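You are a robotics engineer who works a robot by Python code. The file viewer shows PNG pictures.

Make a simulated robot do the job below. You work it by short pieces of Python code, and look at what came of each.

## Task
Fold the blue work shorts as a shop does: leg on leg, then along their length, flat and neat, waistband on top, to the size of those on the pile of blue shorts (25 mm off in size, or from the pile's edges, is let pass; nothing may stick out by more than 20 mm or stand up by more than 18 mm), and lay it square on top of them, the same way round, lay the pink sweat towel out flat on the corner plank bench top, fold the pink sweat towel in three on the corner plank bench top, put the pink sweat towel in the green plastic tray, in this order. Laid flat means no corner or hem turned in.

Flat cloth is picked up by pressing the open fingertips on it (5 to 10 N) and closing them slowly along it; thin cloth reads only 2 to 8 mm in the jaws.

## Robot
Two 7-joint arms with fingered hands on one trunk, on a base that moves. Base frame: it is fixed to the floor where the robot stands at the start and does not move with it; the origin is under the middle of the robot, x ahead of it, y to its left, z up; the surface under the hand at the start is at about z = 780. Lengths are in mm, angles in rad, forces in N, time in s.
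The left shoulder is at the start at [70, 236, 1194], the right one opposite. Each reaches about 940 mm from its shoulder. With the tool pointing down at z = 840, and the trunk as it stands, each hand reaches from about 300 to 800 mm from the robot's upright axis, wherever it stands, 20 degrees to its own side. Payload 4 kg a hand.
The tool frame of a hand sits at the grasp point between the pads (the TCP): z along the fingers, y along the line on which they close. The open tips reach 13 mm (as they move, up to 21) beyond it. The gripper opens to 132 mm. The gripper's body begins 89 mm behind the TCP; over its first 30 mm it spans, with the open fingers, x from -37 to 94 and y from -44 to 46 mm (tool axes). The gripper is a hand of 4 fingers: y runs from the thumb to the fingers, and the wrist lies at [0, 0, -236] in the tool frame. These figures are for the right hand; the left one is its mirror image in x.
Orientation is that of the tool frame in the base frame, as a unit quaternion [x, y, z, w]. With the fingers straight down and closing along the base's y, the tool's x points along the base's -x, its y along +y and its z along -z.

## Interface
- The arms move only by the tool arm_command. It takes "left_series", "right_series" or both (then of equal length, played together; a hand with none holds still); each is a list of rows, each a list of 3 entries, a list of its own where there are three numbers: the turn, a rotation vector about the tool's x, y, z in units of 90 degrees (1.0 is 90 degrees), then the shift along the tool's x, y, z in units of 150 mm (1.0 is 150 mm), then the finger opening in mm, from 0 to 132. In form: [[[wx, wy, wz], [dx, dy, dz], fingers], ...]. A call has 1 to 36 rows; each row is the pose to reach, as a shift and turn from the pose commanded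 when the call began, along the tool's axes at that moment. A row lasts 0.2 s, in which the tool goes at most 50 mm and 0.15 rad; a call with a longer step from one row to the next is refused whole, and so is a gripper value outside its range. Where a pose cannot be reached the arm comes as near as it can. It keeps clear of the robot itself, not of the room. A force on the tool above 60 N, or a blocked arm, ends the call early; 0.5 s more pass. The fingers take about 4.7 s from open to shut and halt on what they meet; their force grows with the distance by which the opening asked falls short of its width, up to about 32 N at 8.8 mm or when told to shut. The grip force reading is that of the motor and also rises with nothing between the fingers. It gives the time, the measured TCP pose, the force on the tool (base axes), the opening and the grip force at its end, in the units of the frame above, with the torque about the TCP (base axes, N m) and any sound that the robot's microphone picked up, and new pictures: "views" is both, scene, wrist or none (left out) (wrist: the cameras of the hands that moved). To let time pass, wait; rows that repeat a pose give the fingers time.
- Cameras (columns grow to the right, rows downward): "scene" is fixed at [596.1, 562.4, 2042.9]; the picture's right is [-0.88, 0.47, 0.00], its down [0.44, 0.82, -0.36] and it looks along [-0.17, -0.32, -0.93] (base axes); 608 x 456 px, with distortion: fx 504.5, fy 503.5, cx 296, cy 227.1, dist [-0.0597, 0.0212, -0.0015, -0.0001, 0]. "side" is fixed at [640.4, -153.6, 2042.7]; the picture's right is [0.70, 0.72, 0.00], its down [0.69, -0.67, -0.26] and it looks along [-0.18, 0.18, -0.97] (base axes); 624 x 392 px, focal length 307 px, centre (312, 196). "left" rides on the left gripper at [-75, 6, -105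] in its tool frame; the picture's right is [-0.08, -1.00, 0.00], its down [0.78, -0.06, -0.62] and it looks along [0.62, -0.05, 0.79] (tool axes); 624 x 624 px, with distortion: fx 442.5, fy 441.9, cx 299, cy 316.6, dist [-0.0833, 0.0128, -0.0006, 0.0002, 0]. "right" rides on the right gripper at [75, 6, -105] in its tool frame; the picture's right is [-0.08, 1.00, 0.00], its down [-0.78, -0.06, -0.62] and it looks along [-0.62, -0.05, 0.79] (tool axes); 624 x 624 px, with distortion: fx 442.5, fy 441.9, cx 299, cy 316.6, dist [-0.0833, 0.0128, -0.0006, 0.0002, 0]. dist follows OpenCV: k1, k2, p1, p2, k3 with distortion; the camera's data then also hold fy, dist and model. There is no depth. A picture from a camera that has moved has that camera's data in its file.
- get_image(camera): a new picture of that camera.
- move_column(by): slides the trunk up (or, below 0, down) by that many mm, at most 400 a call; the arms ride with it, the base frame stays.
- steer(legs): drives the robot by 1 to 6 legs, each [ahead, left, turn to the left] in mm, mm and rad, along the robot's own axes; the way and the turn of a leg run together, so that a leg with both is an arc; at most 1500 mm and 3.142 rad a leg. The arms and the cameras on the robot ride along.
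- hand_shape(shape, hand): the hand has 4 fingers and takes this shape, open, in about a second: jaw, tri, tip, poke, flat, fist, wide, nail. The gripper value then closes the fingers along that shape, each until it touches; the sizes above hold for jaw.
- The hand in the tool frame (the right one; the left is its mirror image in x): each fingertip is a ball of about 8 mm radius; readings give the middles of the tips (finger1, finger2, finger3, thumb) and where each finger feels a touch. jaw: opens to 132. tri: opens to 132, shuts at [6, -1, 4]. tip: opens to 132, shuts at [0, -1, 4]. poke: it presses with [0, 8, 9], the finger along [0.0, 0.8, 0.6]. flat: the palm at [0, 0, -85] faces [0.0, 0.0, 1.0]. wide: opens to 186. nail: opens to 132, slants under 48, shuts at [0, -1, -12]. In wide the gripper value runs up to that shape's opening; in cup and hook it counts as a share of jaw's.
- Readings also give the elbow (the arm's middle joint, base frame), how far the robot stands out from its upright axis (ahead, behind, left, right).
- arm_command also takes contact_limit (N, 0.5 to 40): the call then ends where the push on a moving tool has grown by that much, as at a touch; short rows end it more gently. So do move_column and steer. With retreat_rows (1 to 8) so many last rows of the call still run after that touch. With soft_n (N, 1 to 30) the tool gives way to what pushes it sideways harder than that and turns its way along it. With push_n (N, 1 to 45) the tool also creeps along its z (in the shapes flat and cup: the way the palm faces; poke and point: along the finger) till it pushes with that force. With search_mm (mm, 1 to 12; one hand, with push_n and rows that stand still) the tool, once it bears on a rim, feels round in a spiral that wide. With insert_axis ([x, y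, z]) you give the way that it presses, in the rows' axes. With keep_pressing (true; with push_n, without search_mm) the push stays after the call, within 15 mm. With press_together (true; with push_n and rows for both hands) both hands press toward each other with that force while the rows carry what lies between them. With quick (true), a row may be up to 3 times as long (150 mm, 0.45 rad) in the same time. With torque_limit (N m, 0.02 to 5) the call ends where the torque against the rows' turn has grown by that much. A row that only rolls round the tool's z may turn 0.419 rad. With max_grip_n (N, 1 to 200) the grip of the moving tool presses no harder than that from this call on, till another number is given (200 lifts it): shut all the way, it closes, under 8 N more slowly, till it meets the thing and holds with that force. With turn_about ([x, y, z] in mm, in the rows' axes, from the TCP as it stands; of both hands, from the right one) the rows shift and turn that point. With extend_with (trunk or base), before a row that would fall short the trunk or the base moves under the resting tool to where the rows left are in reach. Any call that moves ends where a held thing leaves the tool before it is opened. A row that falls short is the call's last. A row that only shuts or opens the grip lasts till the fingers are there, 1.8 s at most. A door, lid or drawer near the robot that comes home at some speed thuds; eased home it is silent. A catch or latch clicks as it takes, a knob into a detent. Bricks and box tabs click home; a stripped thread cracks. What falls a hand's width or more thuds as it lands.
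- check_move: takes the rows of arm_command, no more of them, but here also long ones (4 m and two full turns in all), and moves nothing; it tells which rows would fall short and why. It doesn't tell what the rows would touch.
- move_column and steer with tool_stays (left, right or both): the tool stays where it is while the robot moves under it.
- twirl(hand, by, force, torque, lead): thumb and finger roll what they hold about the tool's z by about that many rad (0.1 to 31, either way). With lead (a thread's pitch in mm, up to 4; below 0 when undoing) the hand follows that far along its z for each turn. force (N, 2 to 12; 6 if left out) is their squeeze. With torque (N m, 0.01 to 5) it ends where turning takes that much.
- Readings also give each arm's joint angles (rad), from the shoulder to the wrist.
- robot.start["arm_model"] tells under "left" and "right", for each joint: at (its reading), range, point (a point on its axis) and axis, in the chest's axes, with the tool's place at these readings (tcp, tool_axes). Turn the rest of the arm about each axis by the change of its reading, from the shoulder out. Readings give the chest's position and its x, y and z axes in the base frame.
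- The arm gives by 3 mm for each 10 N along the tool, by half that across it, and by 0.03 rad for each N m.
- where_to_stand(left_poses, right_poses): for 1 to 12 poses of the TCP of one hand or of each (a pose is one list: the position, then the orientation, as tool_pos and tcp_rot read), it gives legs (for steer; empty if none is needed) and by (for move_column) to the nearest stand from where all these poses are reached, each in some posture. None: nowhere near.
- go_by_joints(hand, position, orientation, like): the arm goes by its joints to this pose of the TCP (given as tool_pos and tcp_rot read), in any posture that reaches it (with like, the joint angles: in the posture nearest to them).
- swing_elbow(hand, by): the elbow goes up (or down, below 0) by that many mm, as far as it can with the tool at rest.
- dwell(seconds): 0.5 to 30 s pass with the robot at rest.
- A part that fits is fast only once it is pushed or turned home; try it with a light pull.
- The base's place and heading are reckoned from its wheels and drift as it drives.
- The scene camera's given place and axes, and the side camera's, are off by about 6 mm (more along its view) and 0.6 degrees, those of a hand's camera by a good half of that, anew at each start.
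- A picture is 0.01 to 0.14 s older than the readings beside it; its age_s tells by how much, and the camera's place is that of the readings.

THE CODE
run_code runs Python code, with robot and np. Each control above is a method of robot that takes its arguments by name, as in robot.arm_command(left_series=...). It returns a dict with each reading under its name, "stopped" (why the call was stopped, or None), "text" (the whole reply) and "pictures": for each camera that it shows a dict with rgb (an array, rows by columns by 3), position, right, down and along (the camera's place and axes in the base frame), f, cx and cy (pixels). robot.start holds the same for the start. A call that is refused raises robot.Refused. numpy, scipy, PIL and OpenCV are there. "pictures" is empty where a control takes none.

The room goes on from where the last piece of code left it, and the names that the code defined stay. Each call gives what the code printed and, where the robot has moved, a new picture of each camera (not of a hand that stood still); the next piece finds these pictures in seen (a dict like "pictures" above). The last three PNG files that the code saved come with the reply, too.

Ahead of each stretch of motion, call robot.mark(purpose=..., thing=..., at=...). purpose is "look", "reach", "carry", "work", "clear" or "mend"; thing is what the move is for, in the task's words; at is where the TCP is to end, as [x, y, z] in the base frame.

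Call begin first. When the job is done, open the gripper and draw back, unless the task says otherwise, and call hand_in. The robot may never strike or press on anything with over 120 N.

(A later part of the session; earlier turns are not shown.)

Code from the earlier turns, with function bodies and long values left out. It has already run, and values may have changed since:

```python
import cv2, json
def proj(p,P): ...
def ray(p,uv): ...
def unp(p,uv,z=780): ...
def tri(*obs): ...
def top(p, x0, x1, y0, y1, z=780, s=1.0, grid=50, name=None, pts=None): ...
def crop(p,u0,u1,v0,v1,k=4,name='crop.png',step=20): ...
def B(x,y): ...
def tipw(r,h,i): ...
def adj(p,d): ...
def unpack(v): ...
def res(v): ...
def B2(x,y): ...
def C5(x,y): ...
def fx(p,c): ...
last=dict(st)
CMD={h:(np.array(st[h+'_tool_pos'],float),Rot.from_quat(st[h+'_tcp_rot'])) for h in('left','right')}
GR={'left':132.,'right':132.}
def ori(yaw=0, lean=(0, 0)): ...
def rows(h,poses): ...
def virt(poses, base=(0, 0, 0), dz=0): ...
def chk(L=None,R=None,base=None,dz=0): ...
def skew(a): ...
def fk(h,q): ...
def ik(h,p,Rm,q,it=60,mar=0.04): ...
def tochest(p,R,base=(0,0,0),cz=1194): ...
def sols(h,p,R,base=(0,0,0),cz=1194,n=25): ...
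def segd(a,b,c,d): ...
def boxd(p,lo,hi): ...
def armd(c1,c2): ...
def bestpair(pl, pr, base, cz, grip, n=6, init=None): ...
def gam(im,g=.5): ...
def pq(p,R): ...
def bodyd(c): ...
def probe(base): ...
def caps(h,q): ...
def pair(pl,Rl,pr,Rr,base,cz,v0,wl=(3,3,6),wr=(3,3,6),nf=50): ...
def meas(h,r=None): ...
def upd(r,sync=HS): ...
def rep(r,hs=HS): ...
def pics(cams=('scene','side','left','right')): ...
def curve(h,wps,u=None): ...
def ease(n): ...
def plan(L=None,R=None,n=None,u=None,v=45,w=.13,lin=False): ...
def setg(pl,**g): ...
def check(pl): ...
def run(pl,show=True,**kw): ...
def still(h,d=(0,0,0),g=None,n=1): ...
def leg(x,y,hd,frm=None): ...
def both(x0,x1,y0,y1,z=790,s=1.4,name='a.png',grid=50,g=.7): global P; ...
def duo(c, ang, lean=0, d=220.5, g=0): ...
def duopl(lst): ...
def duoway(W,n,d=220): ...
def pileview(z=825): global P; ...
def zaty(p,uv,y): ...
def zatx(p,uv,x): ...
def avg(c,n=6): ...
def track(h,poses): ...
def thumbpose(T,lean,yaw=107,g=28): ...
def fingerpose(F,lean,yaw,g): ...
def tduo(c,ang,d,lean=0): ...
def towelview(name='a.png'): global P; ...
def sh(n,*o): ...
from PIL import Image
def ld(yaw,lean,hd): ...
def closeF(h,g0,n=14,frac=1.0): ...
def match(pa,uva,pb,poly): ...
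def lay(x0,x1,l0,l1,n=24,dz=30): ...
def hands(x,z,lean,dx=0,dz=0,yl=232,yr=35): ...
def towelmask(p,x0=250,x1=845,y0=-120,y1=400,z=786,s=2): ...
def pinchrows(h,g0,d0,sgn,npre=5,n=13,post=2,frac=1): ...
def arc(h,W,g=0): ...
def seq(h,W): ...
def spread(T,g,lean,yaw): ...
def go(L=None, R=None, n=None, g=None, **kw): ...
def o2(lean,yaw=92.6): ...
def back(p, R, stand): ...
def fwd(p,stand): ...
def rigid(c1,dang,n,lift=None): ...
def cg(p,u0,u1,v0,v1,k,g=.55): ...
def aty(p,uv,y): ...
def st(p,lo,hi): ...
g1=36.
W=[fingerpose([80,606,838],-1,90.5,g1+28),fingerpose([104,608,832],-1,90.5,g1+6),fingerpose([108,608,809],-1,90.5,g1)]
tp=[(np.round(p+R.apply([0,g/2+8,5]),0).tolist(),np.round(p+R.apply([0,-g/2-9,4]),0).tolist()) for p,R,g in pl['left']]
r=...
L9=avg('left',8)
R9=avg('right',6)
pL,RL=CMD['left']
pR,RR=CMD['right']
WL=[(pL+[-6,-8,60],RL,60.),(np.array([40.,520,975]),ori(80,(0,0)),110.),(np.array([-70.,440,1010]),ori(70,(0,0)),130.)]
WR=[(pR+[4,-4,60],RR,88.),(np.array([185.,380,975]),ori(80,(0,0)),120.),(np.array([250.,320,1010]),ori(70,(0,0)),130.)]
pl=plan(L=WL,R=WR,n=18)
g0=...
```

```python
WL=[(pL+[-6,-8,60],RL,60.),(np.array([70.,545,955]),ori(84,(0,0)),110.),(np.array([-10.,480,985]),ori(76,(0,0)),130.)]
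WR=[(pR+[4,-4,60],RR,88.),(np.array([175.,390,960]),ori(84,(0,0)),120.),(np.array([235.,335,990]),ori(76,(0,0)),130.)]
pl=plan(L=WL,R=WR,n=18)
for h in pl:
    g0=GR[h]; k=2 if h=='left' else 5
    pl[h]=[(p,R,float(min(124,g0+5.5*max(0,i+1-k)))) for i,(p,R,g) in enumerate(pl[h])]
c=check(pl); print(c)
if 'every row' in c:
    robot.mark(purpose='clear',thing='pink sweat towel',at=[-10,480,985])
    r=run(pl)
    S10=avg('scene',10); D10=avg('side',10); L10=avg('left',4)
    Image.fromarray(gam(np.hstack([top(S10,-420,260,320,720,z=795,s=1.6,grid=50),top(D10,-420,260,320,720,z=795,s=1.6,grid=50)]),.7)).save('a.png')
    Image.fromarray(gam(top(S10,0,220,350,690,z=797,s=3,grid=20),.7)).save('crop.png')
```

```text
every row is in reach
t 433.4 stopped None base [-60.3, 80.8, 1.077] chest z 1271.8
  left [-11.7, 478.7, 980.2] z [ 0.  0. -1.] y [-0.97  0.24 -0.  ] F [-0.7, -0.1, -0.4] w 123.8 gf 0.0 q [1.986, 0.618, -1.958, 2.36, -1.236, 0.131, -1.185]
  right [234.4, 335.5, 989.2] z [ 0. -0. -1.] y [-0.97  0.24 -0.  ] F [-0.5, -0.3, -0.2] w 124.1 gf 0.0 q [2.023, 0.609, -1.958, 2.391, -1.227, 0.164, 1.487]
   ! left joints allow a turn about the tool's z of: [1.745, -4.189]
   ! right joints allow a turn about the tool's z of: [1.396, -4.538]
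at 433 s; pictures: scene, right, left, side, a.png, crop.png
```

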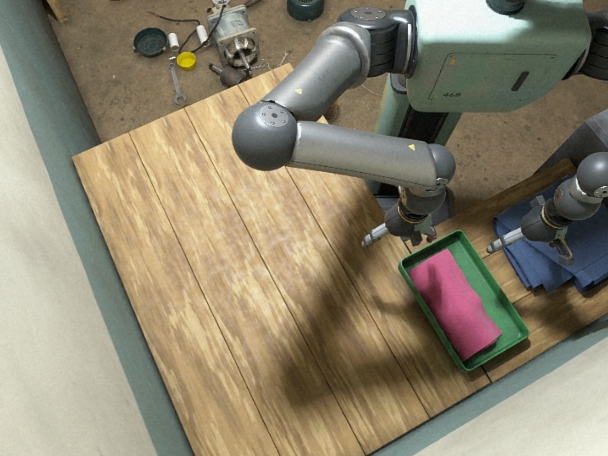

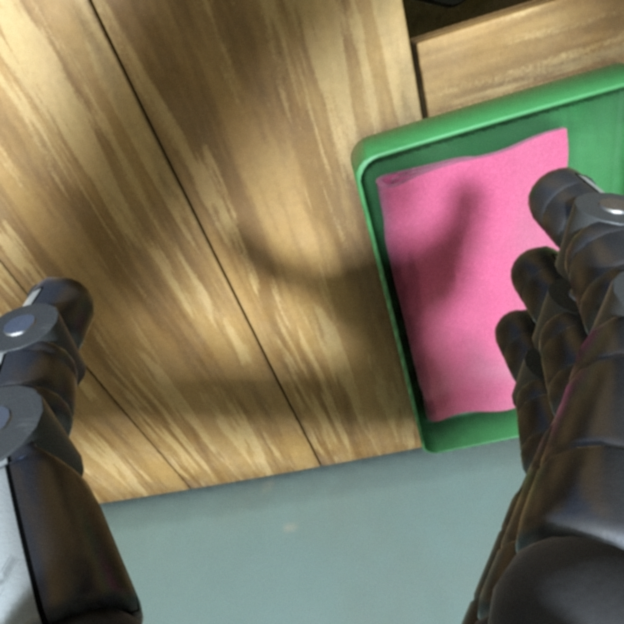

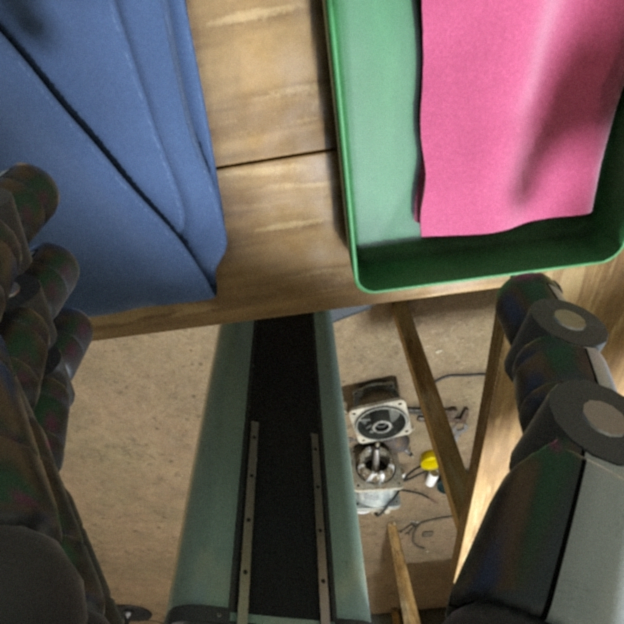

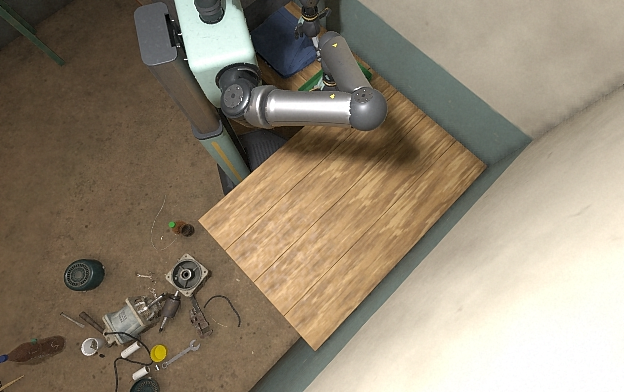

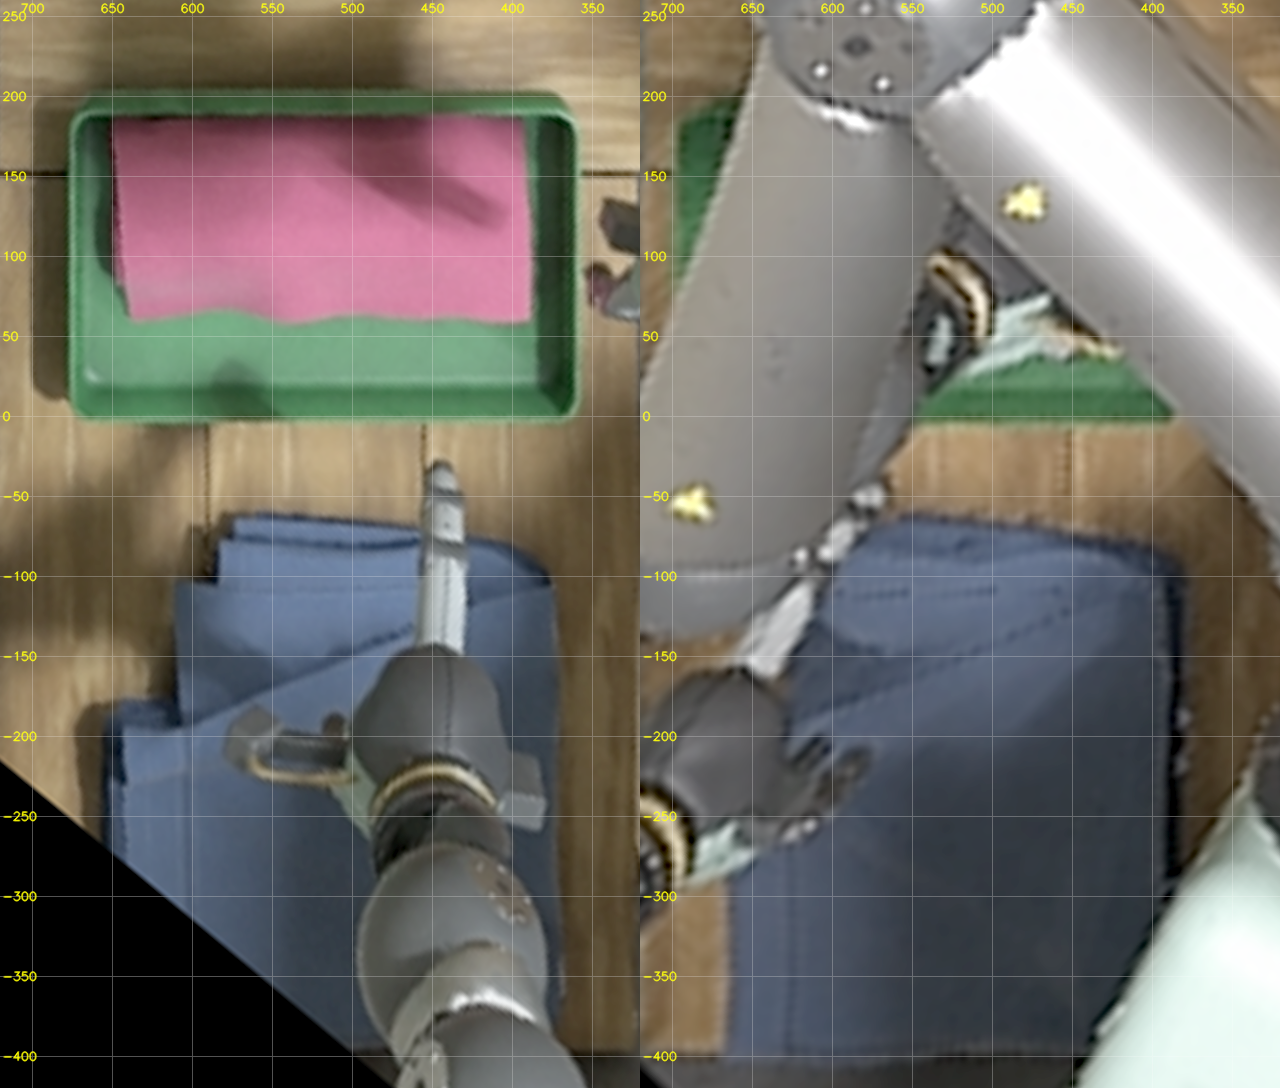

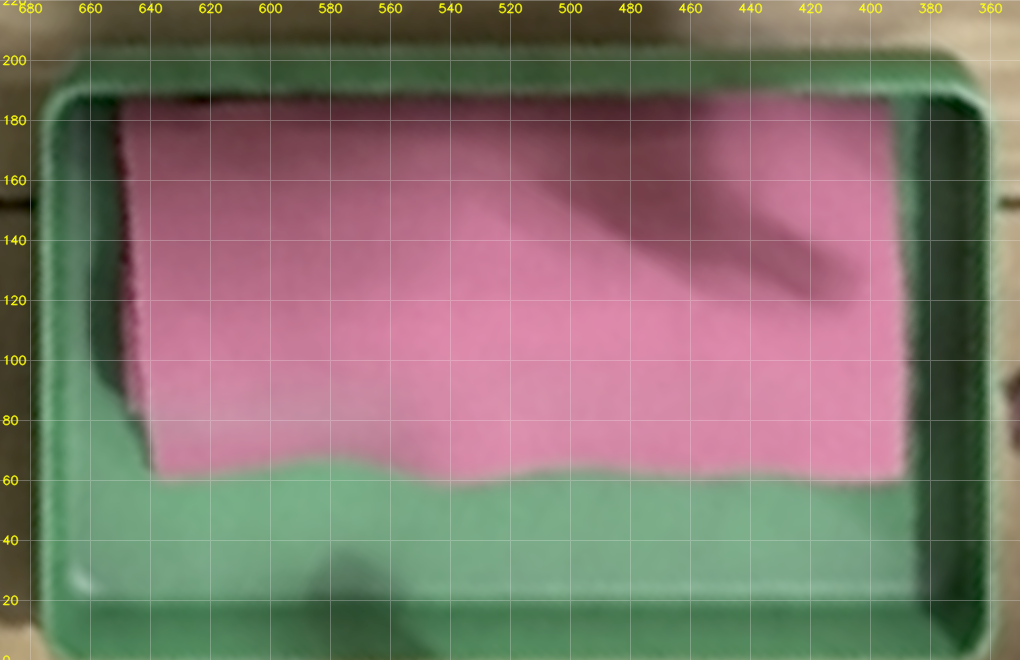

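```python
S0=robot.start['pictures']['scene']['rgb']; D0=robot.start['pictures']['side']['rgb']
Image.fromarray(np.hstack([S0,S10['rgb'].astype(np.uint8)])).resize((1824,684),Image.BICUBIC).save('a.png')
Image.fromarray(np.hstack([D0,D10['rgb'].astype(np.uint8)])).resize((1872,588),Image.BICUBIC).save('h.png')
def gm(im):
    a=im.astype(float)[220:380,395:545]; m=(a[...,1]>1.25*a[...,0])&(a[...,1]>1.1*a[...,2])
    m=cv2.morphologyEx(m.astype(np.uint8),cv2.MORPH_OPEN,np.ones((2,2),np.uint8))
    n,l,s,c=cv2.connectedComponentsWithStats(m); k=1+np.argmax(s[1:,4]); v,u=np.nonzero(l==k)
    return cv2.minAreaRect(np.c_[u,v].astype(np.float32))
print(gm(S0)); print(gm(S10['rgb']))
```

```text
((69.92646789550781, 81.95588684082031), (129.77047729492188, 78.15373229980469), 57.52880859375)
((69.46528625488281, 80.50785827636719), (131.92713928222656, 79.33638000488281), 58.81502914428711)
at 433 s; pictures: a.png, h.png
```

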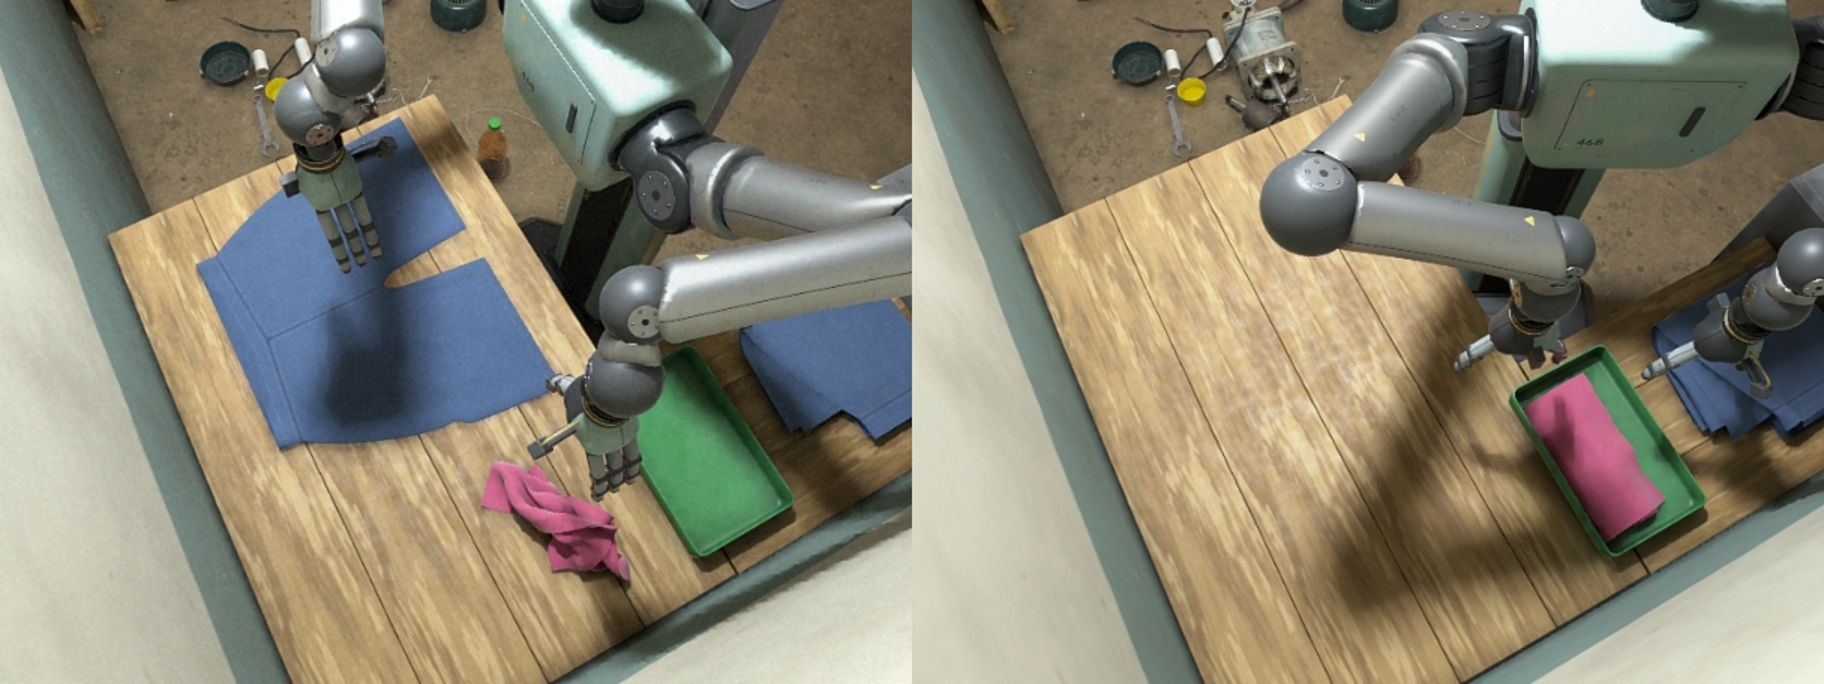

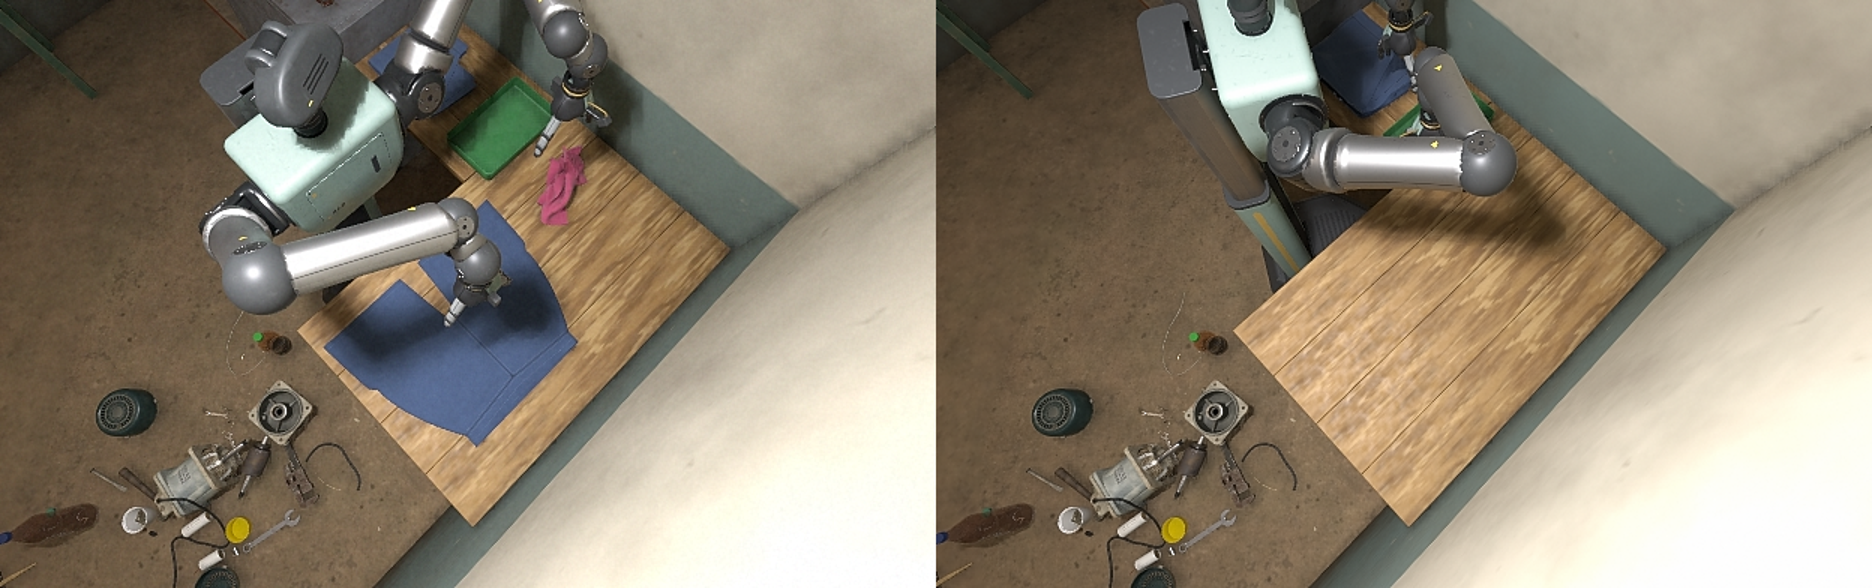

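Request:
hand_in()

```text
Handed in.
```

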